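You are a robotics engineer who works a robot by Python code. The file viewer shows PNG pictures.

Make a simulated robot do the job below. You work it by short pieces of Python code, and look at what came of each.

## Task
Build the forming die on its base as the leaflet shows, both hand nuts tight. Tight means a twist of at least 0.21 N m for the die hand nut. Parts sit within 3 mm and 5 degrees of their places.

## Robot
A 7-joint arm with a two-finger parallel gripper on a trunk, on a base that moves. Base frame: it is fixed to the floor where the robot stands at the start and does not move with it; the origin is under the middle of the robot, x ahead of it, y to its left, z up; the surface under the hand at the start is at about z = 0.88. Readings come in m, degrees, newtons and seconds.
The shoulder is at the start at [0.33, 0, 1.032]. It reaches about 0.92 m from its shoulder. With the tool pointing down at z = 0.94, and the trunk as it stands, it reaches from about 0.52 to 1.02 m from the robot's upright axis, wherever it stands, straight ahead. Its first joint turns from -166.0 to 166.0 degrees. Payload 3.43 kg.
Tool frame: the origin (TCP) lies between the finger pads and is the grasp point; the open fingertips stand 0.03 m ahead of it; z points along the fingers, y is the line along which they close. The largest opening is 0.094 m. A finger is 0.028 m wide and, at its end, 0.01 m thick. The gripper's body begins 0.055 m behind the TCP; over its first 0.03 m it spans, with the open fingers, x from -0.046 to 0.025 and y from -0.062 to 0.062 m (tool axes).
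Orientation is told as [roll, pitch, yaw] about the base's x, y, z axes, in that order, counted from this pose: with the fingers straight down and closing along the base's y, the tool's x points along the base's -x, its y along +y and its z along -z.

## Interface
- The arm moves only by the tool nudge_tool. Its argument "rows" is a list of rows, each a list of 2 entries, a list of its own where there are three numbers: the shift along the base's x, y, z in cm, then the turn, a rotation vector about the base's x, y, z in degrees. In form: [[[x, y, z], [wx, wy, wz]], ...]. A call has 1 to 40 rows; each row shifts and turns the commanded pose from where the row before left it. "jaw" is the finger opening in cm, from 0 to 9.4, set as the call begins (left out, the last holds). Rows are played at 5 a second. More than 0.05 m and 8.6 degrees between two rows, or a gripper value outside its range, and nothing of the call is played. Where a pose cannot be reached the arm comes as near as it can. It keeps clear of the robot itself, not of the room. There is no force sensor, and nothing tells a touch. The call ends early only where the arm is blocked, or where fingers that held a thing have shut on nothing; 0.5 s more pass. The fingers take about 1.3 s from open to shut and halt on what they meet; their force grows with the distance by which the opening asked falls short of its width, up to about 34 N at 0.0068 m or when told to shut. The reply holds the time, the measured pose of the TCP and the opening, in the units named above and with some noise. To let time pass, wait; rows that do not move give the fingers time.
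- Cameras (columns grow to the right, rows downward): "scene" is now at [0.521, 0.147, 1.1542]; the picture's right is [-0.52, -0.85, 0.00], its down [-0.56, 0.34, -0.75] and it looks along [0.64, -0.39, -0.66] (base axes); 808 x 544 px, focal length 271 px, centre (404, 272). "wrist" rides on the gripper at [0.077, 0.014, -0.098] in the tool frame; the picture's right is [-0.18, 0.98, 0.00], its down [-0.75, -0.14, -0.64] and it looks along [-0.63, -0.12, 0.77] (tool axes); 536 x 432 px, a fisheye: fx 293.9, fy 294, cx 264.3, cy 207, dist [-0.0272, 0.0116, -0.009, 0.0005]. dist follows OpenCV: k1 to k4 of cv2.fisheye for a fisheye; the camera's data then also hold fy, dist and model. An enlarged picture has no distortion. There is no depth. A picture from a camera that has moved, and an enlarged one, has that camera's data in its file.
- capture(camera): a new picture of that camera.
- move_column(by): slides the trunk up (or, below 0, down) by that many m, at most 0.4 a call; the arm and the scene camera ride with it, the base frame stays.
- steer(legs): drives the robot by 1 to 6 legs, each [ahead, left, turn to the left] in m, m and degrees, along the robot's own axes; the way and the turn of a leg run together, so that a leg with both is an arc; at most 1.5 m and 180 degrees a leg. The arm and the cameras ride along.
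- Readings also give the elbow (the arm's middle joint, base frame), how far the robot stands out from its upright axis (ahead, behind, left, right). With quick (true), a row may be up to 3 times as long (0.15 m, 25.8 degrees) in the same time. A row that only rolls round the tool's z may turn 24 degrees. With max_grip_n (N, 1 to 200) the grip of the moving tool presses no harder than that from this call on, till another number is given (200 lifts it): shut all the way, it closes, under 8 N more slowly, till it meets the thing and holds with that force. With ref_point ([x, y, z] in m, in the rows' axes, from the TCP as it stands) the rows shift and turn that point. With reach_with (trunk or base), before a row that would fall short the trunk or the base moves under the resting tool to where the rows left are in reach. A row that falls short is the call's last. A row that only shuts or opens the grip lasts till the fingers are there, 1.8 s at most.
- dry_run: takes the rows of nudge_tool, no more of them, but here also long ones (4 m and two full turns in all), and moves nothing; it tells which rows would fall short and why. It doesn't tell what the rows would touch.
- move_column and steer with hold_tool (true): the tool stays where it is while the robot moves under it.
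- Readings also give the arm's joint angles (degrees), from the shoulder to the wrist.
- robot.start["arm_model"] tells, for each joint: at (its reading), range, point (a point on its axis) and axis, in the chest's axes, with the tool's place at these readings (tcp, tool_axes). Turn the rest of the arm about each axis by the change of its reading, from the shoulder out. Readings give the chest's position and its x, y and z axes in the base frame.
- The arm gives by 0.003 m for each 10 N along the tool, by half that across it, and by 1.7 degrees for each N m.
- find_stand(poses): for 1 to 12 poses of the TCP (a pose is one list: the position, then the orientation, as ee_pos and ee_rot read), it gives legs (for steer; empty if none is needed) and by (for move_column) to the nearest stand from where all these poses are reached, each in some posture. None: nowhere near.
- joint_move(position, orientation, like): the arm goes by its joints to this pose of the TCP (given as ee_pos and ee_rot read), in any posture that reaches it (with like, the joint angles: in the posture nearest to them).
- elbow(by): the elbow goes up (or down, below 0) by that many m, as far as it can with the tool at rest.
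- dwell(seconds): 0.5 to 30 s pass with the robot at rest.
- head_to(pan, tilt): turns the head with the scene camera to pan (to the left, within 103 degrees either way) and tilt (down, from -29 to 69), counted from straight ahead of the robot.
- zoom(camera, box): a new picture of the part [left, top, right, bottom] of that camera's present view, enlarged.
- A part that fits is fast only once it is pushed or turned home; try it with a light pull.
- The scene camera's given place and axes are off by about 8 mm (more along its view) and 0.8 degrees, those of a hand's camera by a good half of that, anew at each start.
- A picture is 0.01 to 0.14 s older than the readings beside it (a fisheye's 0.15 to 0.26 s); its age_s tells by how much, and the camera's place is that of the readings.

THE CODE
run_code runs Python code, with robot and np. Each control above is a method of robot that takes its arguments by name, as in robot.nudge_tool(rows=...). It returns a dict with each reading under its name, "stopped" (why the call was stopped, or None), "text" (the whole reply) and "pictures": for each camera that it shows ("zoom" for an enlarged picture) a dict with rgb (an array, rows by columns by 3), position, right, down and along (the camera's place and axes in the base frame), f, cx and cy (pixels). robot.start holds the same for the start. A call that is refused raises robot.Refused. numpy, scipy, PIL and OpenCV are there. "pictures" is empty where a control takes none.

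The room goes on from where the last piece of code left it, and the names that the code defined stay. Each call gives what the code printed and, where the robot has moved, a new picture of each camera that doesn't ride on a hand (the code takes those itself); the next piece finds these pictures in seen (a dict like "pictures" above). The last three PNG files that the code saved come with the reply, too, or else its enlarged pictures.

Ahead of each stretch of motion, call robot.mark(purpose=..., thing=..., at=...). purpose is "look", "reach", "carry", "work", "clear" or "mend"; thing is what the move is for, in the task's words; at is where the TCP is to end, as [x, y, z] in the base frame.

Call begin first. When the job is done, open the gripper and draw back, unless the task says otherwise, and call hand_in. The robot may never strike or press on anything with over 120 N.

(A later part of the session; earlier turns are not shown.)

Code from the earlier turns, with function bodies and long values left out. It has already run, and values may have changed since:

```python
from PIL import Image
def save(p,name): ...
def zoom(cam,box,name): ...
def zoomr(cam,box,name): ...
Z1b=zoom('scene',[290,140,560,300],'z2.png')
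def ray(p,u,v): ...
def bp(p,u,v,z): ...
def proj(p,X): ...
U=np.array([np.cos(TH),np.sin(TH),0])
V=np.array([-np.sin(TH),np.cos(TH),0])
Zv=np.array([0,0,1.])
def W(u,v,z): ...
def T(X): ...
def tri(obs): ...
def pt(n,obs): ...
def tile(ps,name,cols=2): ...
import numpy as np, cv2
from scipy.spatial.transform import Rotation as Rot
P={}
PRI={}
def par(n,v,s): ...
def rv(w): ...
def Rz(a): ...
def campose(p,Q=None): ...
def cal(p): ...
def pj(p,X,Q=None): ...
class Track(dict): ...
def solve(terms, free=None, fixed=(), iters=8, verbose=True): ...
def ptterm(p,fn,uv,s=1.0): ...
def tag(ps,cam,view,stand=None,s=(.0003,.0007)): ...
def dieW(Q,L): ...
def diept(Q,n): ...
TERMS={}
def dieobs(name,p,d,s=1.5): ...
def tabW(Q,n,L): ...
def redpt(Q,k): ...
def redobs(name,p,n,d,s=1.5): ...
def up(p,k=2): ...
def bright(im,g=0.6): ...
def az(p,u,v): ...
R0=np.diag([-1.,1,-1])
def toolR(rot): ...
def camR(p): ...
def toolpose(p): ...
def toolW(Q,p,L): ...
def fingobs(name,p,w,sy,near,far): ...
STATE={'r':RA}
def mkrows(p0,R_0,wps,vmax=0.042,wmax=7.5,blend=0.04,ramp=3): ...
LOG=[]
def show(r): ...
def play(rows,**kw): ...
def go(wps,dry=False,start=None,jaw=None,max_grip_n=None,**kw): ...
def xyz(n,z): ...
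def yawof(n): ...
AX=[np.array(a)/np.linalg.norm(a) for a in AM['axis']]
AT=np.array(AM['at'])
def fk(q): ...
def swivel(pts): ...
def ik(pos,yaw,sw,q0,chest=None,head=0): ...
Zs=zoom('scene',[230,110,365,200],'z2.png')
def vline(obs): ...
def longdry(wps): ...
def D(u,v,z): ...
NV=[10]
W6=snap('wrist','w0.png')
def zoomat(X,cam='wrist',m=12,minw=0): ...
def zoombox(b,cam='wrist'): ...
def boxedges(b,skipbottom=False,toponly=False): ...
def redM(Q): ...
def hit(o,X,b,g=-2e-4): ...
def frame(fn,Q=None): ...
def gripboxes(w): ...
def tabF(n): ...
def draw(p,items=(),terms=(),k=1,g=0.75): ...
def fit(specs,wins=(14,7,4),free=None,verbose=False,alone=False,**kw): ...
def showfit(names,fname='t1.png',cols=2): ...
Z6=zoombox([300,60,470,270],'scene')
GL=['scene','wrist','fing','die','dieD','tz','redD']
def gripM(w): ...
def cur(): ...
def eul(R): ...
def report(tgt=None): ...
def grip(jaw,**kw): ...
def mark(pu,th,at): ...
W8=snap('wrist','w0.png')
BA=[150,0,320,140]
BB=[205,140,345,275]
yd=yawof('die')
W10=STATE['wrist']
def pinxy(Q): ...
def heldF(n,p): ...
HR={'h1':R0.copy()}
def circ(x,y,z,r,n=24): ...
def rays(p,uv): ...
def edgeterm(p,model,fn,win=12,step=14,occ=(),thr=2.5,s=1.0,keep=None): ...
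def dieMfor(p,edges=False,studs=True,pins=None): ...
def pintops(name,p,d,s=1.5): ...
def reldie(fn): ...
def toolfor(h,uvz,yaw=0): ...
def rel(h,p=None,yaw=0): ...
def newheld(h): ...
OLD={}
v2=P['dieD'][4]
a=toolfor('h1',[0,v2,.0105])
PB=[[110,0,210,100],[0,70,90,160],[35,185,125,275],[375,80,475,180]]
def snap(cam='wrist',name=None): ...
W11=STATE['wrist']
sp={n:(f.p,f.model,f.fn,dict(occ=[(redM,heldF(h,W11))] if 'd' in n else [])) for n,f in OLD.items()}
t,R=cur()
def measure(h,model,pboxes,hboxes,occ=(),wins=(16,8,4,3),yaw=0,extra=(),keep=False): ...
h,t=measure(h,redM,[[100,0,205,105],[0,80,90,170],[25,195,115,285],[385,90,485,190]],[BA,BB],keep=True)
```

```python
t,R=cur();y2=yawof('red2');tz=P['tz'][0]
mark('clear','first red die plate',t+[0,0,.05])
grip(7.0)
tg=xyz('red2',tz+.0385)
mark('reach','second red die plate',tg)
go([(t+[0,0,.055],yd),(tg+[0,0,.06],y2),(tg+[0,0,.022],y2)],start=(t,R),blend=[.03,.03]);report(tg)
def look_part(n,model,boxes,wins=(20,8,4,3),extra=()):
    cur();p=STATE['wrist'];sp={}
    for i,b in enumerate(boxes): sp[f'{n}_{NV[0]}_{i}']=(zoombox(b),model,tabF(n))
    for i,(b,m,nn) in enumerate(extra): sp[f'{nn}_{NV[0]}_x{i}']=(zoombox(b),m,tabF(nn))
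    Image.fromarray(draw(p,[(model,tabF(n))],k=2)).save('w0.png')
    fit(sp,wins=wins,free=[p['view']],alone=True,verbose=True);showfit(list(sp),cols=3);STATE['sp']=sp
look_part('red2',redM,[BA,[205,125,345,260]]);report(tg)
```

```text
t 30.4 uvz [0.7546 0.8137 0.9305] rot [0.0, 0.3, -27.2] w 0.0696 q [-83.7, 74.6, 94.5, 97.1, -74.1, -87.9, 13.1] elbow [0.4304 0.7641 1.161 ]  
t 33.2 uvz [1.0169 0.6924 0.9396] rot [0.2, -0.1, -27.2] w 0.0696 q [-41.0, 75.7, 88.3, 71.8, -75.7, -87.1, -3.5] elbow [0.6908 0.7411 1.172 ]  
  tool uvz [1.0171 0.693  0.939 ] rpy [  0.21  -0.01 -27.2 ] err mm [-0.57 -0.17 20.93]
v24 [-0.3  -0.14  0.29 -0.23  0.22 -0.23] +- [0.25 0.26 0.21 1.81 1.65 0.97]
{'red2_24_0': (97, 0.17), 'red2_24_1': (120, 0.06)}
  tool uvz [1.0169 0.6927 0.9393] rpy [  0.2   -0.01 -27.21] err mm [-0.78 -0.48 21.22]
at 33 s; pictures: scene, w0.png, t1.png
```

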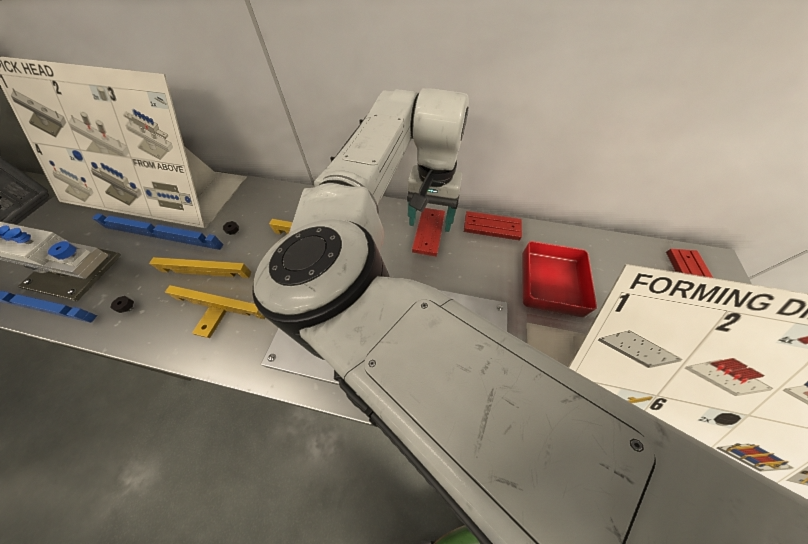

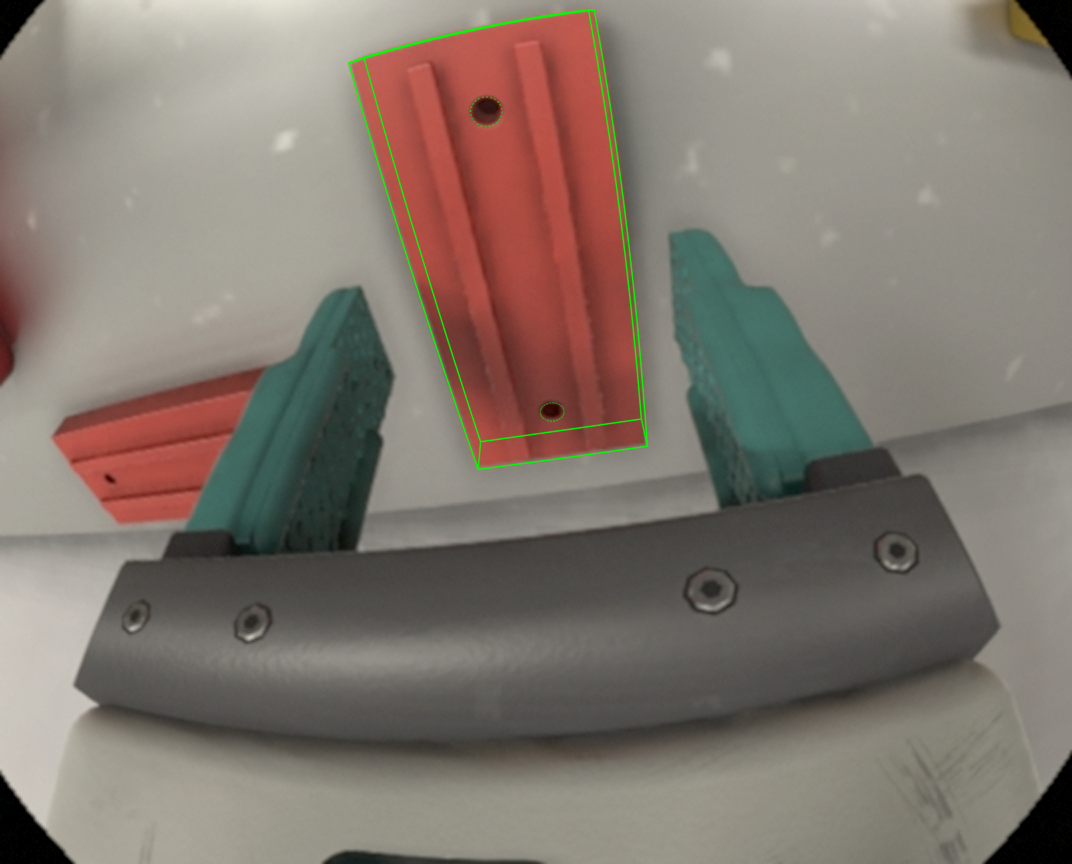

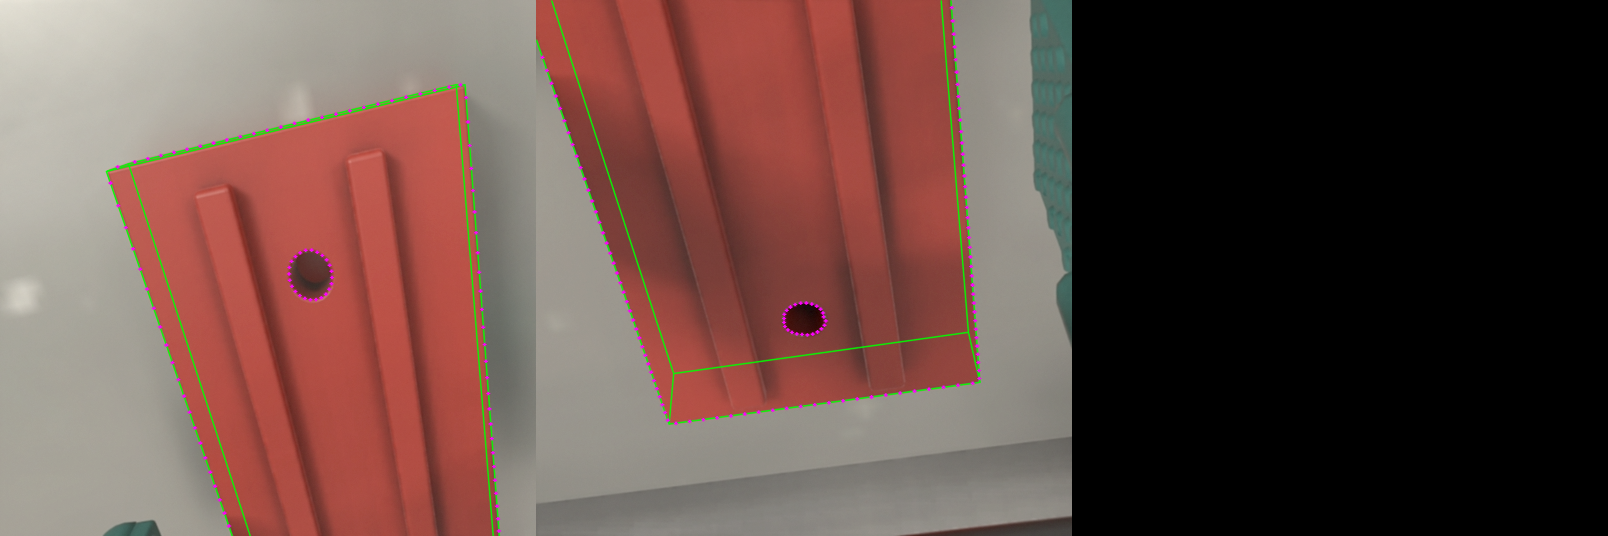

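```python
def okfit(sp,n=40,e=.8): return all(len(TERMS[k].meas)>n and np.median(np.abs(TERMS[k](P)))*TERMS[k].sc<e for k in sp)
go([(tg,y2)],vmax=.015)
look_part('red2',redM,[BA,BB]);report(tg)
assert okfit(STATE['sp'])
def heldinit(k,fn,yaw=0):
    t,R=cur();tp,Rp=frame(fn);HR[k]=R0@Rz(np.radians(yaw));x=(tp-t)@R;x[1]=0
    par(k,np.r_[x,0,0,0],[.004,.002,.003,.03,.03,.03]);print(P[k],Rot.from_matrix(R.T@Rp@HR[k].T).as_rotvec(degrees=True))
heldinit('h2',tabF('red2'))
t,R=cur()
r=grip(0);assert .05<r['grip_width']<.058
v1=P['dieD'][3]
a=toolfor('h2',[0,v1-.0003,.017])
mark('carry','second red die plate',a[0]-[0,0,.011])
go([(t+[0,0,.07]-U*.005,y2),(a[0]+[0,0,.035],a[1]),a],start=(t,R),blend=[.04,.02]);report(a[0])
def dieF(u,v,z=0,yaw=0):
    Rm=Rz(np.radians(yaw));return lambda Q,L:dieW(Q,np.atleast_2d(L)@Rm.T+[u,v,z])
PL=[(redM,dieF(0,v2))]
Image.fromarray(up(STATE['wrist'])).save('w0.png')
def pinbox(ids,m=22,minw=90):
    p=STATE['wrist'];xy=pinxy(P)+[(0,P['dieD'][7]),(0,-P['dieD'][7])]
    uv=pj(p,dieW(P,[list(xy[i])+[z] for i in ids for z in(0,.009 if i<12 else .027)]))
    lo=uv.min(0)-m;hi=uv.max(0)+m;c=(lo+hi)/2;hh=max((hi-lo).max()/2,minw/2);c=np.clip(c,hh,[536-hh,432-hh]);return [c[0]-hh,c[1]-hh,c[0]+hh,c[1]+hh]
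h,t=measure('h2',redM,[pinbox([2,3,9]),pinbox([7]),pinbox([12])],[BA,BB],occ=PL,wins=(25,12,6,3))
```

```text
t 34.3 uvz [1.0183 0.6944 0.9189] rot [0.1, -0.1, -27.1] w 0.0696 q [-40.7, 73.8, 88.9, 70.2, -74.2, -85.5, -2.7] elbow [0.6933 0.7376 1.1599]  
v25 [-0.44 -0.99  1.43 -1.46 -0.52 -0.04] +- [0.22 0.23 0.19 1.85 1.68 0.88]
{'red2_25_0': (99, 0.25), 'red2_25_1': (88, 0.14)}
  tool uvz [1.0182 0.6937 0.9191] rpy [  0.06  -0.05 -27.15] err mm [0.44 0.58 1.05]
[0.0005 0.     0.0396 0.     0.     0.    ] [ 0.0572  0.0523 -0.0859]
t 35.6 uvz [1.0181 0.694  0.9184] rot [0.1, -0.1, -27.2] w 0.0555 q [-40.7, 73.8, 88.8, 70.3, -74.1, -85.5, -2.7] elbow [0.6909 0.7381 1.1585]  
t 38.3 uvz [0.7561 0.7553 0.9538] rot [-0.3, -0.1, -27.1] w 0.0555 q [-84.2, 75.8, 94.4, 107.9, -75.4, -90.3, 3.0] elbow [0.428  0.7646 1.1672]  
  tool uvz [0.7569 0.7557 0.9534] rpy [ -0.24   0.04 -27.15] err mm [-0.84 -0.14 -1.46]
h2_26 [ 0.85  0.13 37.37  0.9   0.22 -1.12] +- [0.05 0.09 0.15 9.59 3.28 1.  ]
v26 [ 1.43 -0.66 -0.32 -1.77  0.21  0.38] +- [0.26 0.23 0.15 0.99 1.49 0.51]
{'h2_26h0': (94, 0.16), 'h2_26h1': (55, 0.28), 'h2_26d0': (39, 0.29), 'h2_26d1': (13, 0.18), 'h2_26d2': (16, 0.4)}
  part in die frame mm [ 0.43 36.21 17.48] deg [-0.38  0.01  0.19]
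at 38 s; pictures: scene, w0.png, t1.png
```

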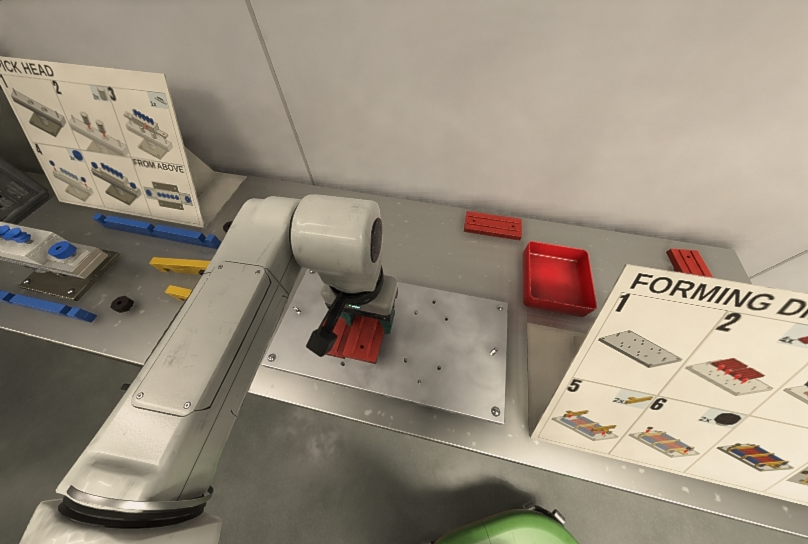

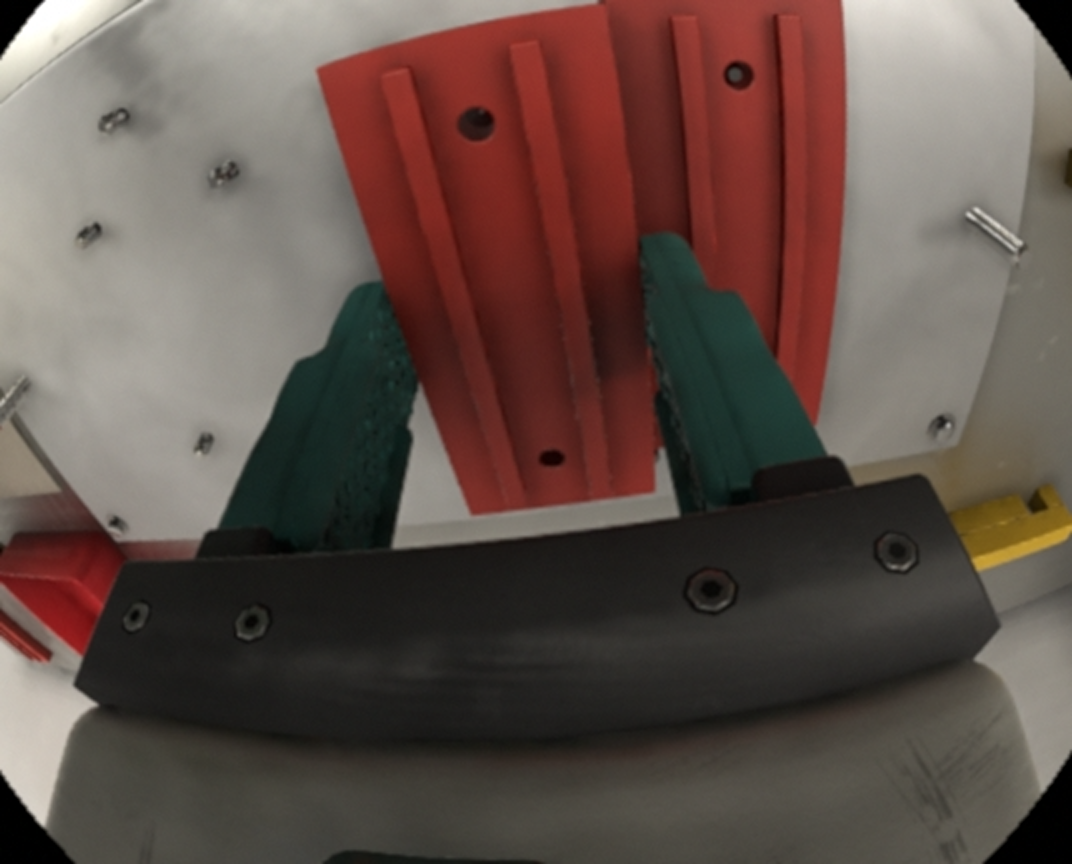

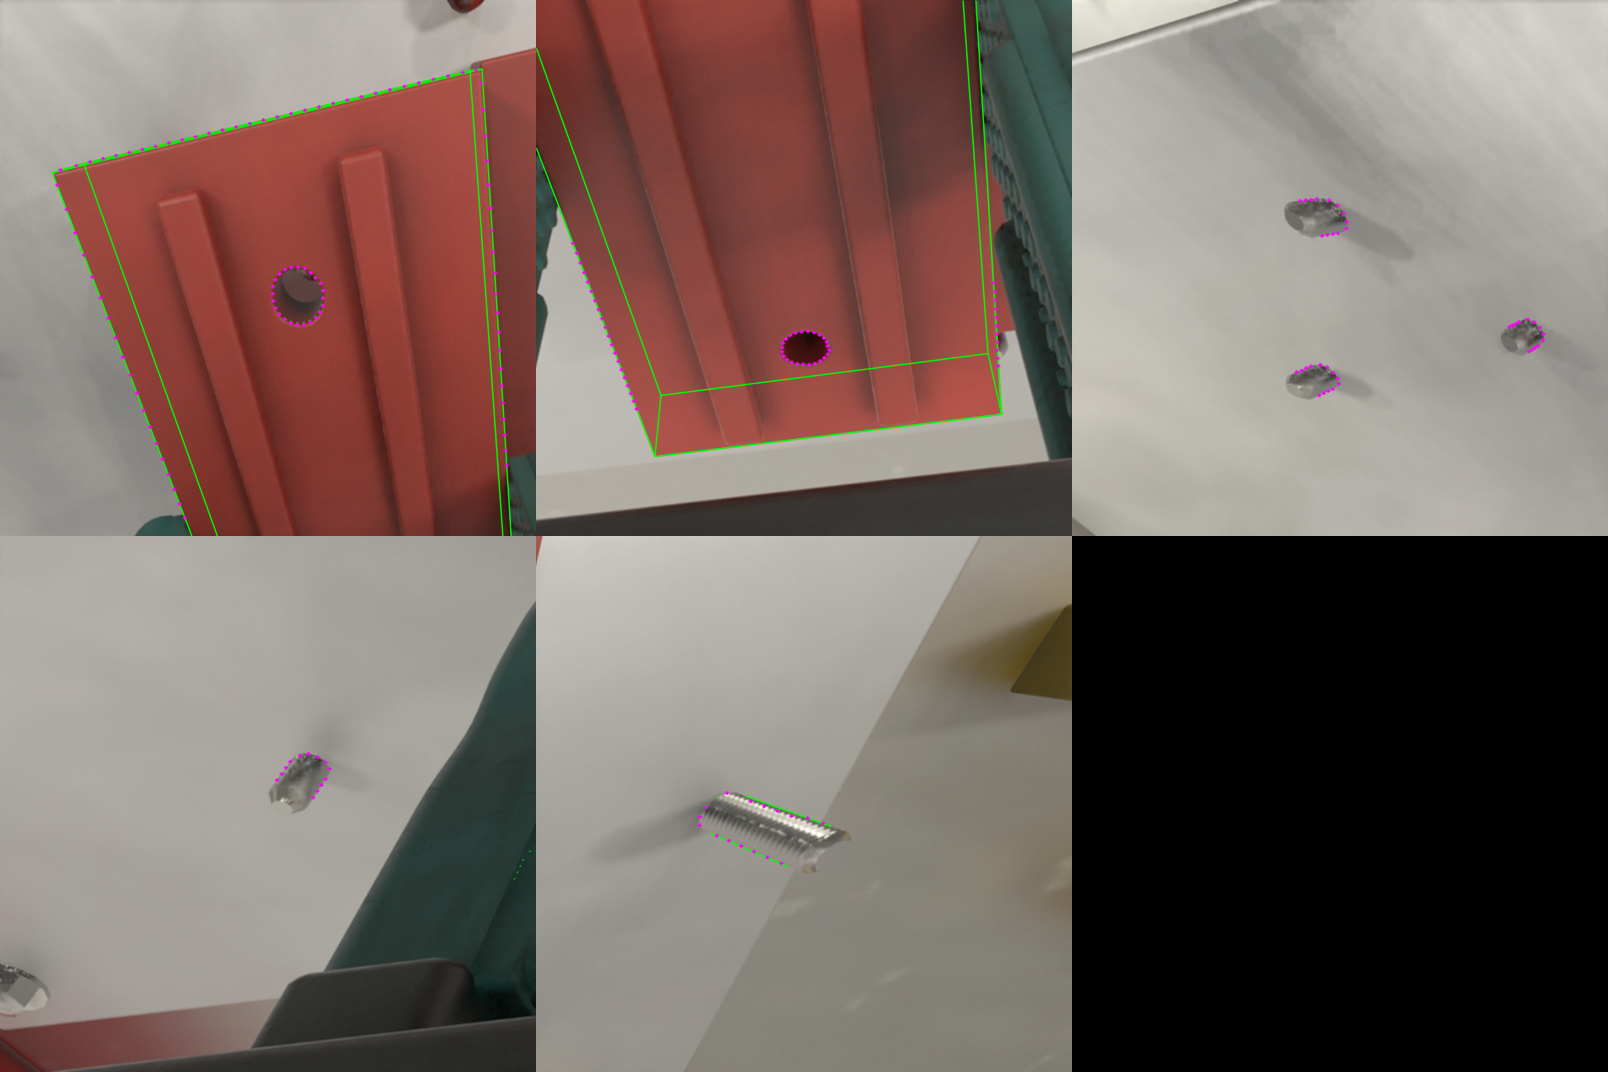

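```python
t,R=cur();a=toolfor(h,[0,v1-.0002,.0062])
go([a],vmax=.008)
h,t=measure(h,redM,[pinbox([2,3,9]),pinbox([7]),pinbox([12])] if cur() else 0,[BA,BB],occ=PL,wins=(25,12,6,3))
```

```text
t 39.5 uvz [0.7579 0.7576 0.9444] rot [0.3, 0.0, -27.1] w 0.0555 q [-84.2, 75.0, 95.3, 107.8, -73.8, -89.6, 3.0] elbow [0.4271 0.7655 1.1592]  
h2_27 [ 0.85  0.17 37.27 -2.72  3.16 -0.66] +- [0.05 0.09 0.15 9.29 3.08 0.93]
v27 [ 0.98  0.65 -0.64 -2.03 -0.05  0.11] +- [0.24 0.23 0.14 0.96 1.46 0.5 ]
{'h2_27h0': (94, 0.2), 'h2_27h1': (56, 0.22), 'h2_27d0': (39, 0.35), 'h2_27d1': (13, 0.18), 'h2_27d2': (18, 0.14)}
  part in die frame mm [-0.43 37.24  6.1 ] deg [0.38 0.2  0.14]
at 40 s; pictures: scene, t1.png
```

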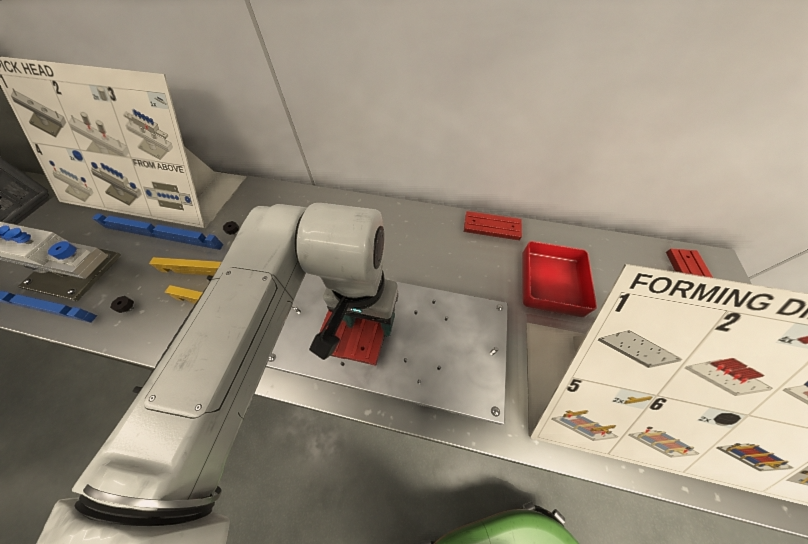

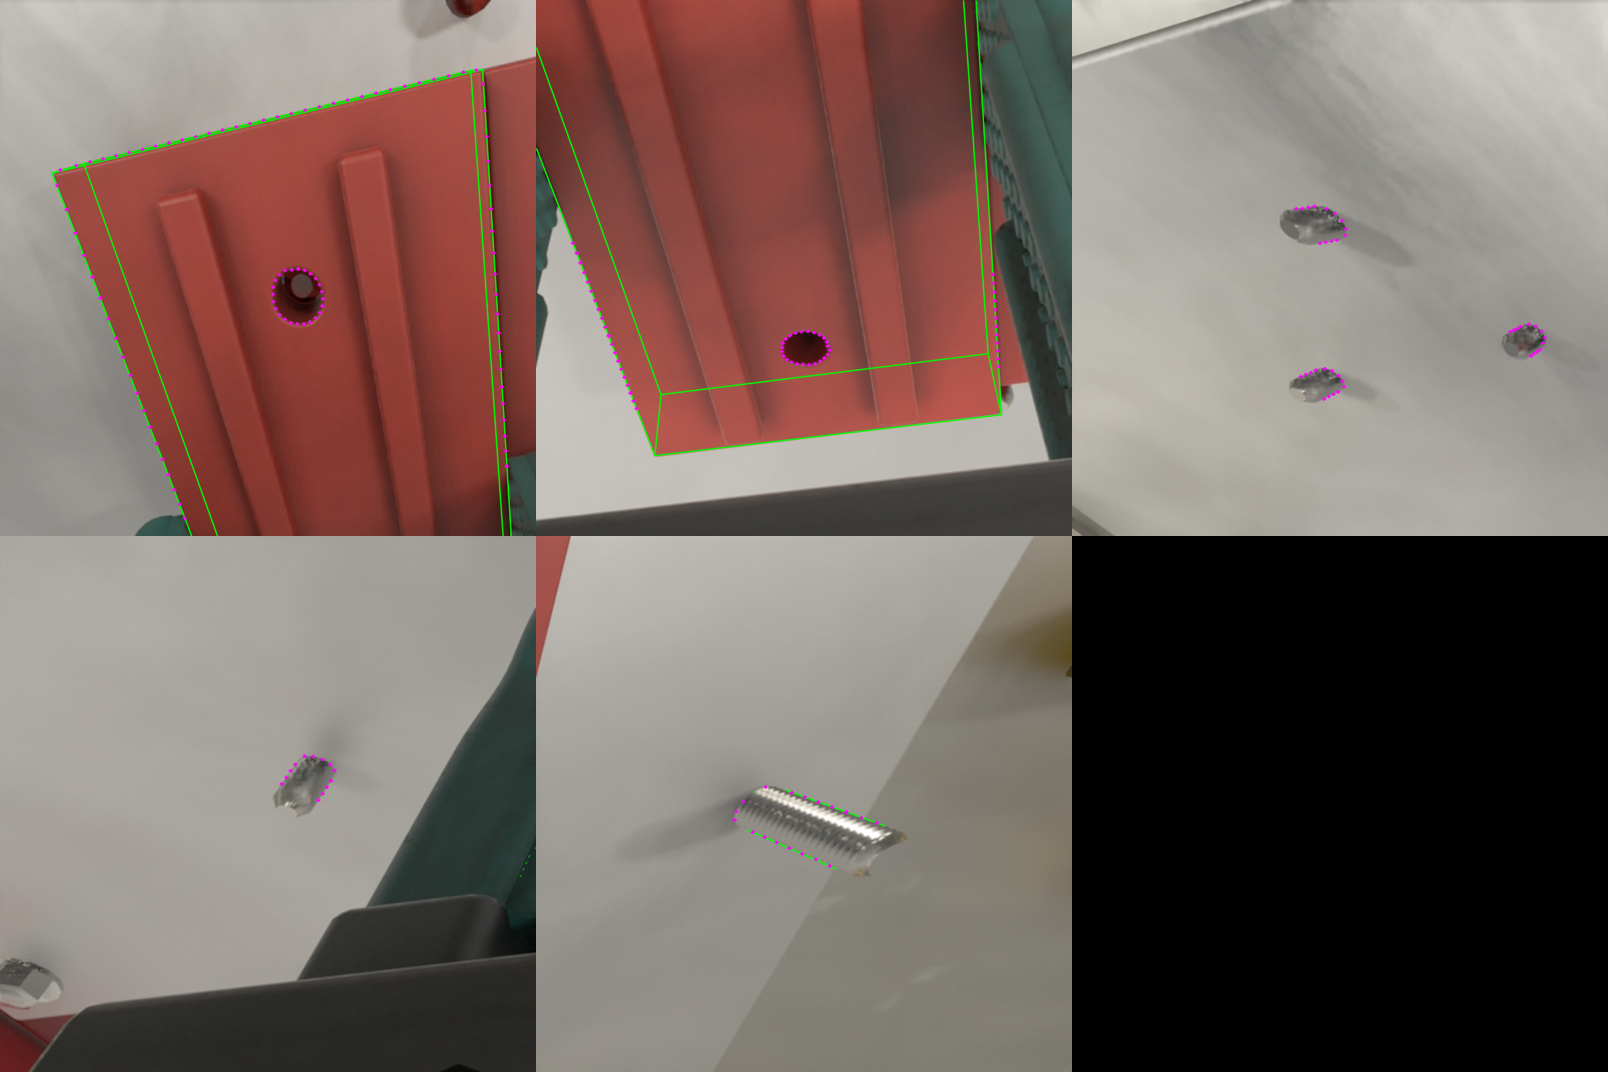

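```python
t,R=cur()
mark('clear','second red die plate',t+[0,0,.05])
grip(6.1)
cur();P[h][2]+=.0058
h,t=measure(h,redM,[pinbox([2,3,9]),pinbox([7]),pinbox([12])],[BA,BB],occ=PL,wins=(25,12,6,3))
```

```text
t 40.3 uvz [0.7579 0.7574 0.9443] rot [0.5, 0.0, -27.2] w 0.0602 q [-84.2, 75.0, 95.4, 107.9, -73.6, -89.6, 2.9] elbow [0.4271 0.7655 1.1592]  
h2_28 [ 0.89 -0.12 43.26  0.47  0.94 -1.53] +- [ 0.06  0.11  0.17 10.75  3.47  1.01]
v28 [ 1.01  0.43 -0.61 -0.19 -0.05  0.2 ] +- [0.25 0.23 0.14 0.97 1.49 0.49]
{'h2_28h0': (99, 0.2), 'h2_28h1': (92, 0.27), 'h2_28d0': (39, 0.23), 'h2_28d1': (8, 0.45), 'h2_28d2': (18, 0.15)}
  part in die frame mm [-0.41 36.94 -0.06] deg [0.44 0.1  0.18]
at 40 s; pictures: scene, t1.png
```

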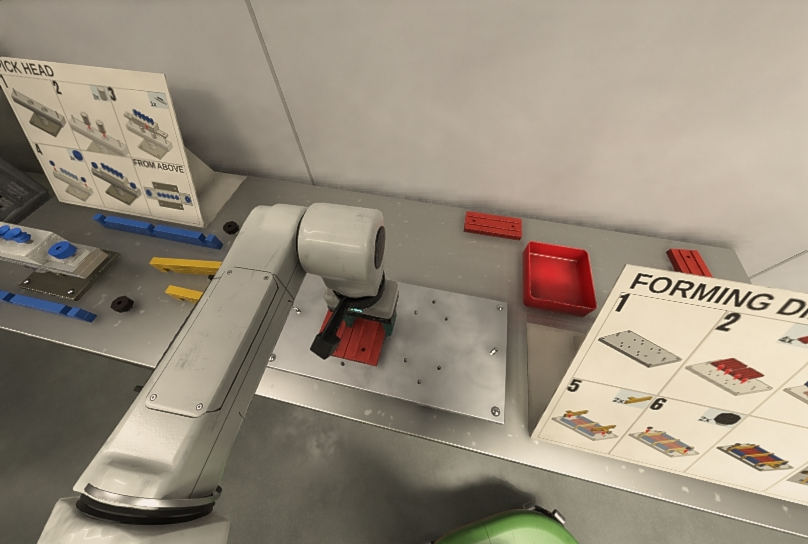

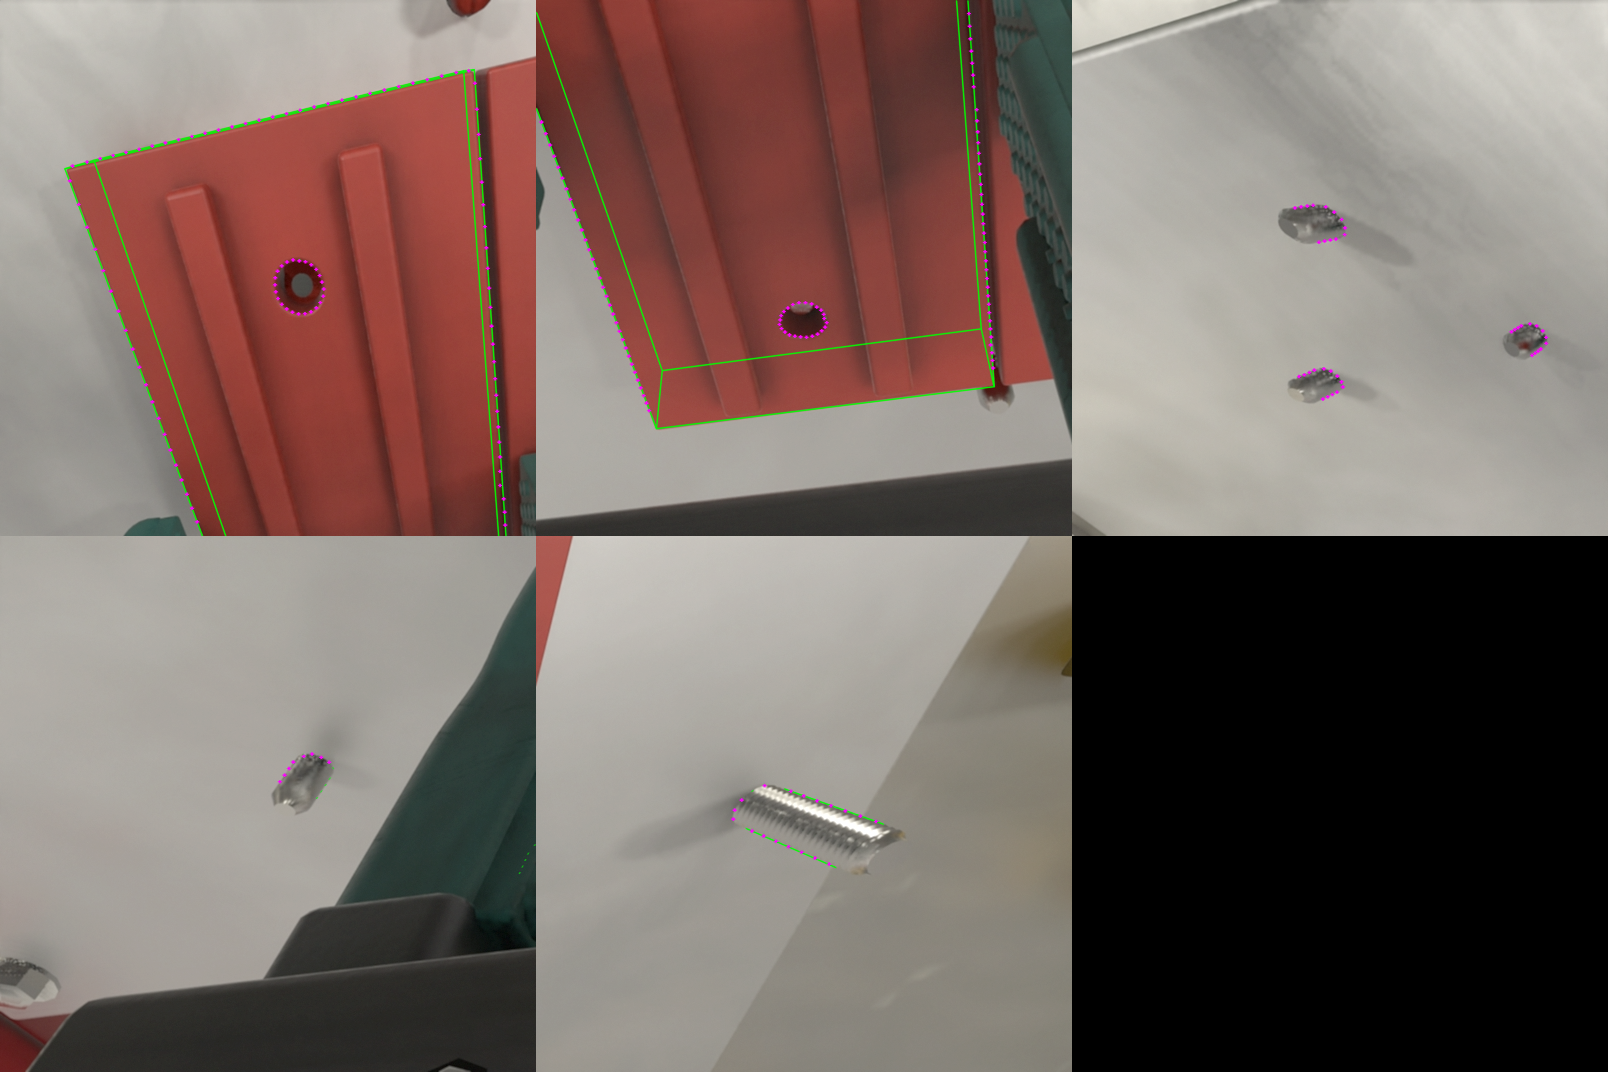

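```python
PL.append((redM,dieF(0,v1)))
vline([(Zs,340,0),(Zs,500,455),(Z1b,324,30),(W6,987/2-.5,444/2-.5),(W6,1068/2-.5,590/2-.5),(W8,1042/2-.5,520/2-.5)])
for _,_,r in LOG: print(round(r['stands out'][0]+r['robot x, y, heading'][0]-r['ee_pos'][0],3),end=' ')
def armpts(r):
    Rh=np.array(r['chest axes']).T;return fk(r['joint angles'])[2]@Rh.T+r['chest position']
def j6axis(q):
    R=np.eye(3)
    for i in range(5): R=R@rv(AX[i]*np.radians(q[i]-AT[i]))
    return R@AX[5]
def wristM(r,rad=.04):
    c=armpts(r)[5];a=j6axis(r['joint angles']);b=np.cross(a,Zv);E=[]
    for s in(-.1,-.04,.04,.1):
        ps=[c+s*a+rad*(np.cos(x)*b+np.sin(x)*Zv) for x in np.linspace(0,2*np.pi,25)];E+=[[ps[i],ps[i+1]] for i in range(24)]
    return lambda Q:(np.array(E),[])
print(T(j6axis(W6['r']['joint angles'])))
S=snap('scene');z=zoombox([170,170,440,350],'scene')
tile([draw(Z6,[(wristM(W6['r']),lambda Q,L:L)]),draw(z,[(wristM(STATE['r']),lambda Q,L:L)])],'t1.png',1)
q=np.array(STATE['r']['joint angles'])
for sw in (100,80,60,45):
    q,ok,pts=ik(xyz('red3',.915)-U*.015,-116.7,sw,q);print(sw,q.round(),T(pts[3]),T(j6axis(q)))
```

```text
[1.1322 1.0371 0.    ] [ 0.0007 -0.001   0.0004 -0.0006  0.0012 -0.0007]
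0.062 0.063 0.061 0.063 0.054 0.053 0.055 0.055 0.057 0.057 0.079 0.078 0.078 0.07 0.068 0.067 [ 0.1344 -0.9909 -0.0001]
100 [-29.  72.  88.  76. -72. -87.  69.] [0.7532 0.6897 1.1482] [-0.3433 -0.9392 -0.    ]
80 [-26.  85. 107.  75. -90. -73.  67.] [0.7713 0.6939 1.219 ] [-0.3789 -0.9254 -0.    ]
60 [ -21.   97.  126.   76. -108.  -58.   69.] [0.7938 0.6741 1.2858] [-0.3406 -0.9402 -0.    ]
45 [ -14.  105.  142.   77. -125.  -47.   75.] [0.812  0.6447 1.3288] [-0.2424 -0.9702 -0.    ]
at 40 s; pictures: t1.png
```

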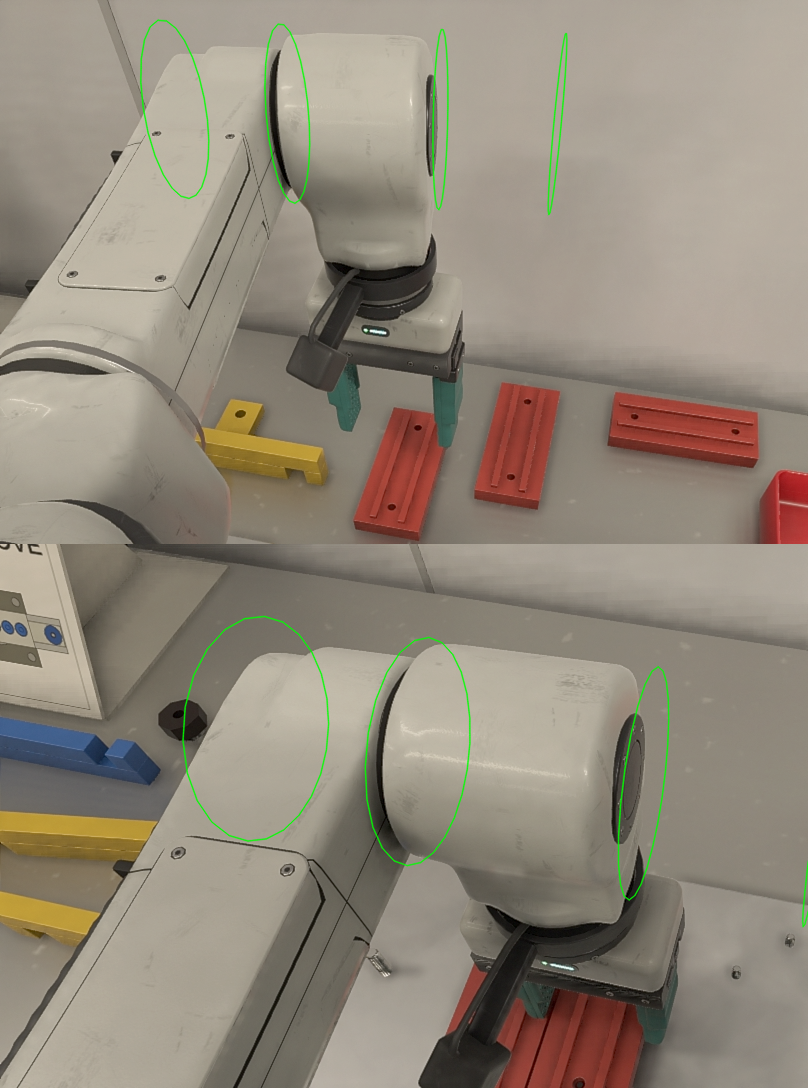

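```python
t,R=cur();y3=yawof('red3')-180
tg=xyz('red3',tz+.0355)-U*.011
mark('reach','third red die plate',tg)
wps=[(t+[0,0,.055],yd),(tg+[0,0,.065]-U*.01,y3),(tg+[0,0,.024],y3)]
go(wps,start=(t,R),blend=[.03,.03],dry=True)
rows=mkrows(t,R,wps,blend=[.03,.03]);print(np.cumsum([r[0][2] for r in rows])[:5])
go([(t+[0,0,.012],yd)],start=(t,R),ramp=0)
go([(t+[0,0,.055]+U*.02,yd)]+wps[1:],start=(t+[0,0,.012],toolR([0,0,yd])),blend=[.03,.03],jaw=8.8);report(tg)
look_part('red3',redM,[[180,0,350,140],[215,120,355,260]]);report(tg)
```

```text
17 every row is in reach
[1.1378 3.4119 5.401  5.2811 5.1502]
t 41.0 uvz [0.7561 0.7561 0.9549] rot [0.0, 0.0, -27.1] w 0.0607 q [-84.4, 75.6, 94.2, 108.2, -75.0, -90.5, 3.0] elbow [0.4253 0.7661 1.164 ]  
t 45.0 uvz [1.0555 0.5503 0.9399] rot [-0.4, 0.1, -116.8] w 0.0877 q [-27.8, 78.0, 92.4, 75.9, -78.9, -85.1, 68.2] elbow [0.7604 0.6951 1.182 ]  
  tool uvz [1.0569 0.5502 0.9387] rpy [  -0.35   -0.04 -117.01] err mm [ 1.59  0.26 23.7 ]
v30 [-1.33  0.87  0.81  0.28  1.41 -0.66] +- [0.27 0.25 0.2  1.66 1.81 0.97]
{'red3_30_0': (102, 0.2), 'red3_30_1': (123, 0.2)}
  tool uvz [1.0551 0.5503 0.9396] rpy [  -0.43   -0.06 -117.05] err mm [-0.18  0.39 24.57]
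at 45 s; pictures: scene, w0.png, t1.png
```

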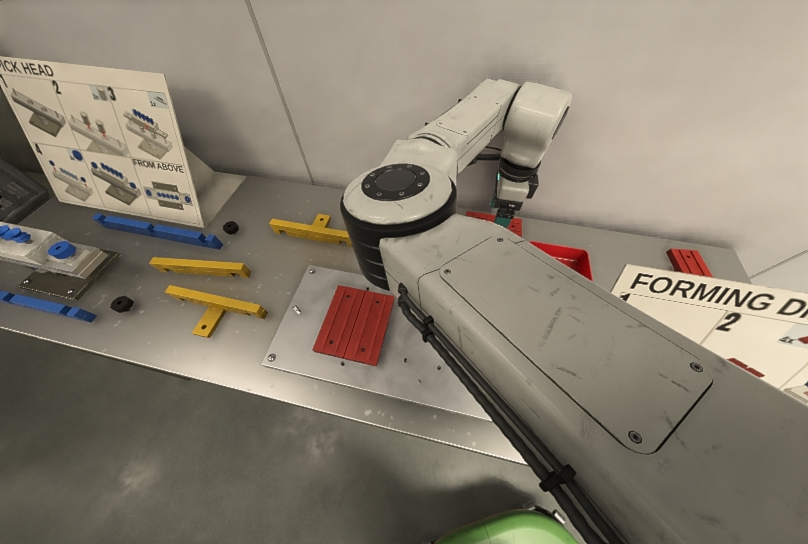

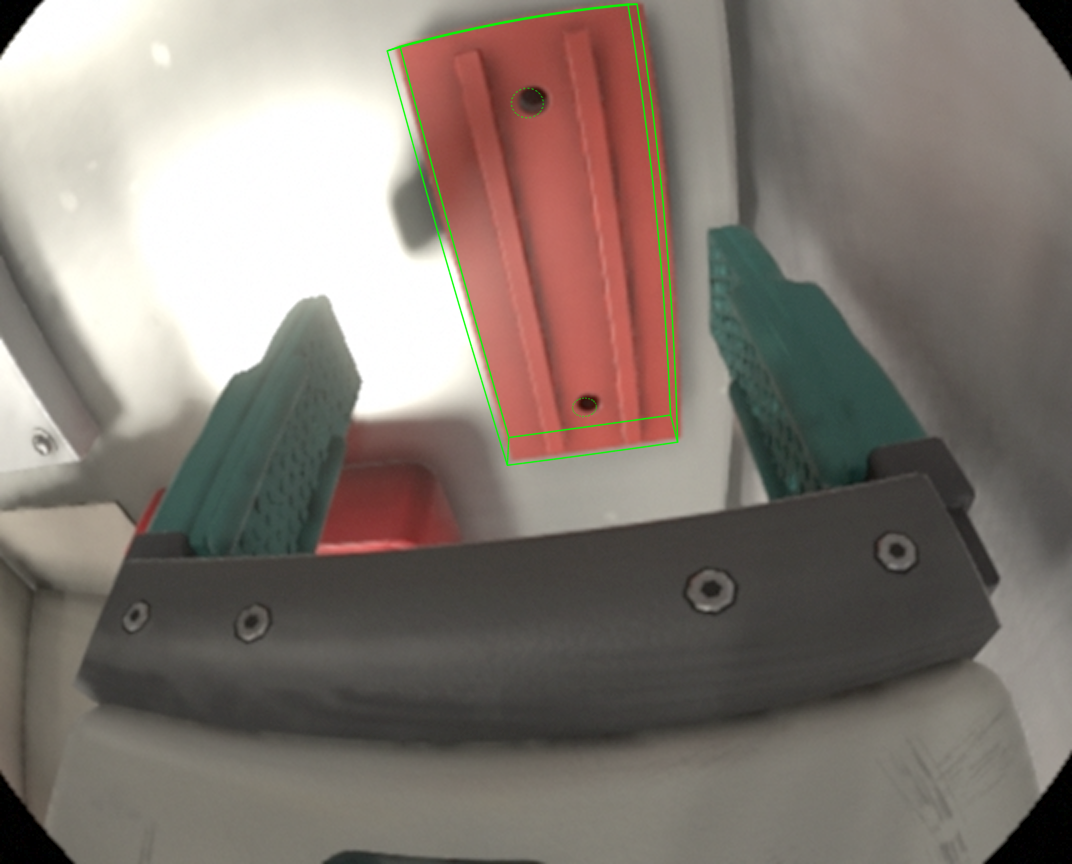

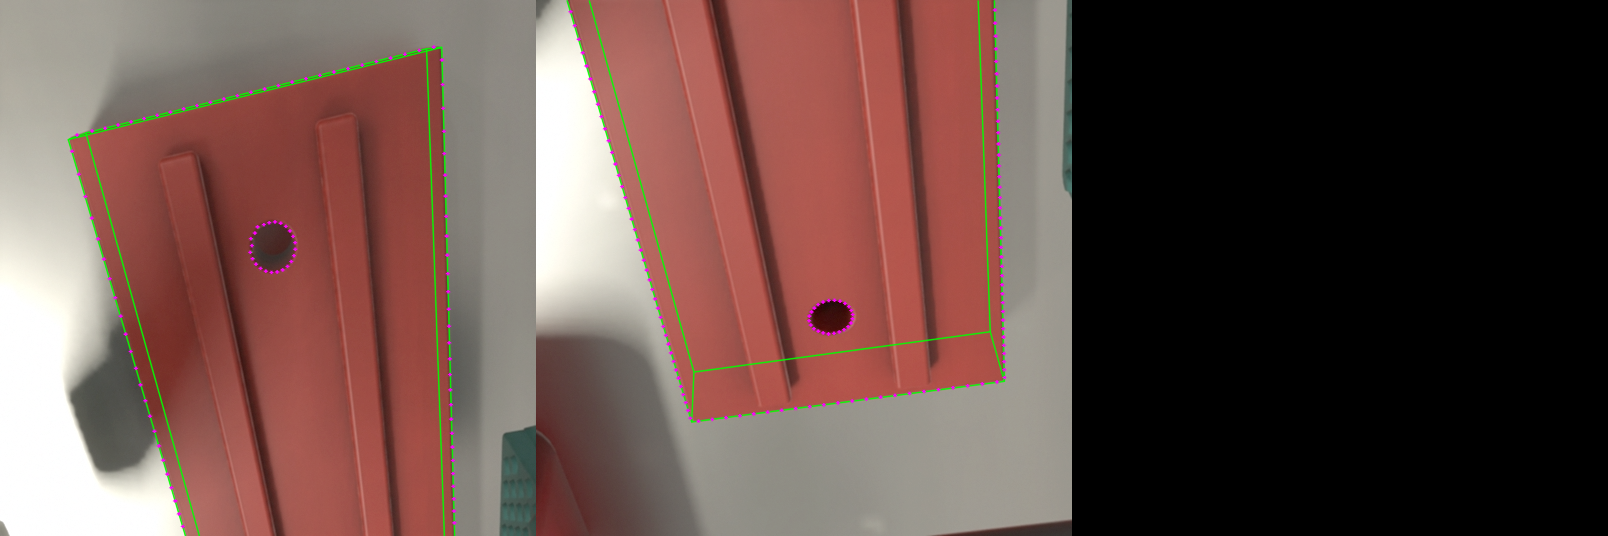

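```python
go([(tg,y3)],vmax=.015)
look_part('red3',redM,[[180,0,350,140],[220,135,360,275]]);report(tg)
assert okfit(STATE['sp'])
heldinit('h3',tabF('red3'));P['h3'][2]-=.001
t,R=cur()
r=grip(0);assert .05<r['grip_width']<.058
STATE['yaw']=yd;a=toolfor('h3',[0,-v2,.015]);STATE['yaw']=y3
mark('carry','third red die plate',a[0]-[0,0,.015])
go([(t+[0,0,.075]-U*.02,y3),(a[0]+[0,0,.04],a[1]),a],start=(t,R),blend=[.04,.02]);report(a[0])
Image.fromarray(up(STATE['wrist'])).save('w0.png')
h,t=measure('h3',redM,[pinbox([2,9]),pinbox([13])],[BA,BB],occ=PL,wins=(25,12,6,3),extra=[([380,30,536,230],*PL[1])])
```

```text
t 46.3 uvz [1.0554 0.5516 0.9153] rot [0.1, 0.3, -116.4] w 0.0877 q [-27.7, 75.8, 93.3, 75.0, -76.8, -83.2, 68.1] elbow [0.7617 0.6956 1.1689]  
v31 [-0.42  0.59  0.86 -0.19  0.65 -2.48] +- [0.23 0.21 0.17 1.66 1.85 0.87]
{'red3_31_0': (99, 0.18), 'red3_31_1': (92, 0.17)}
  tool uvz [1.0549 0.5505 0.9149] rpy [   0.06    0.27 -116.51] err mm [-0.37  0.53 -0.15]
[-0.0009  0.      0.0354  0.      0.      0.    ] [   0.4269    0.0865 -179.8368]
t 47.8 uvz [1.0558 0.5512 0.9155] rot [0.1, 0.3, -116.4] w 0.0558 q [-27.6, 75.8, 93.2, 74.9, -76.8, -83.2, 68.1] elbow [0.7625 0.689  1.1667]  
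t 51.7 uvz [0.7572 0.6237 0.9478] rot [0.2, -0.4, -27.1] w 0.0558 q [-79.4, 72.5, 98.7, 126.8, -70.5, -93.5, -20.7] elbow [0.4595 0.7664 1.1443]  
  tool uvz [0.7567 0.6244 0.9476] rpy [  0.39  -0.23 -27.17] err mm [ 0.17 -0.74 -0.06]
h3_32 [-0.66  0.15 35.02 -4.04 -2.57  1.23] +- [0.06 0.09 0.15 9.16 3.14 0.96]
v32 [ 0.46  0.15 -1.97  0.34  0.15 -0.45] +- [0.22 0.21 0.15 1.27 1.61 0.51]
{'h3_32h0': (92, 0.13), 'h3_32h1': (53, 0.14), 'h3_32d0': (20, 0.26), 'h3_32d1': (21, 0.96), 'h3_32x0': (127, 0.35)}
  part in die frame mm [  0.41 -94.19  12.29] deg [ 0.64 -0.36 -0.01]
at 52 s; pictures: scene, w0.png, t1.png
```

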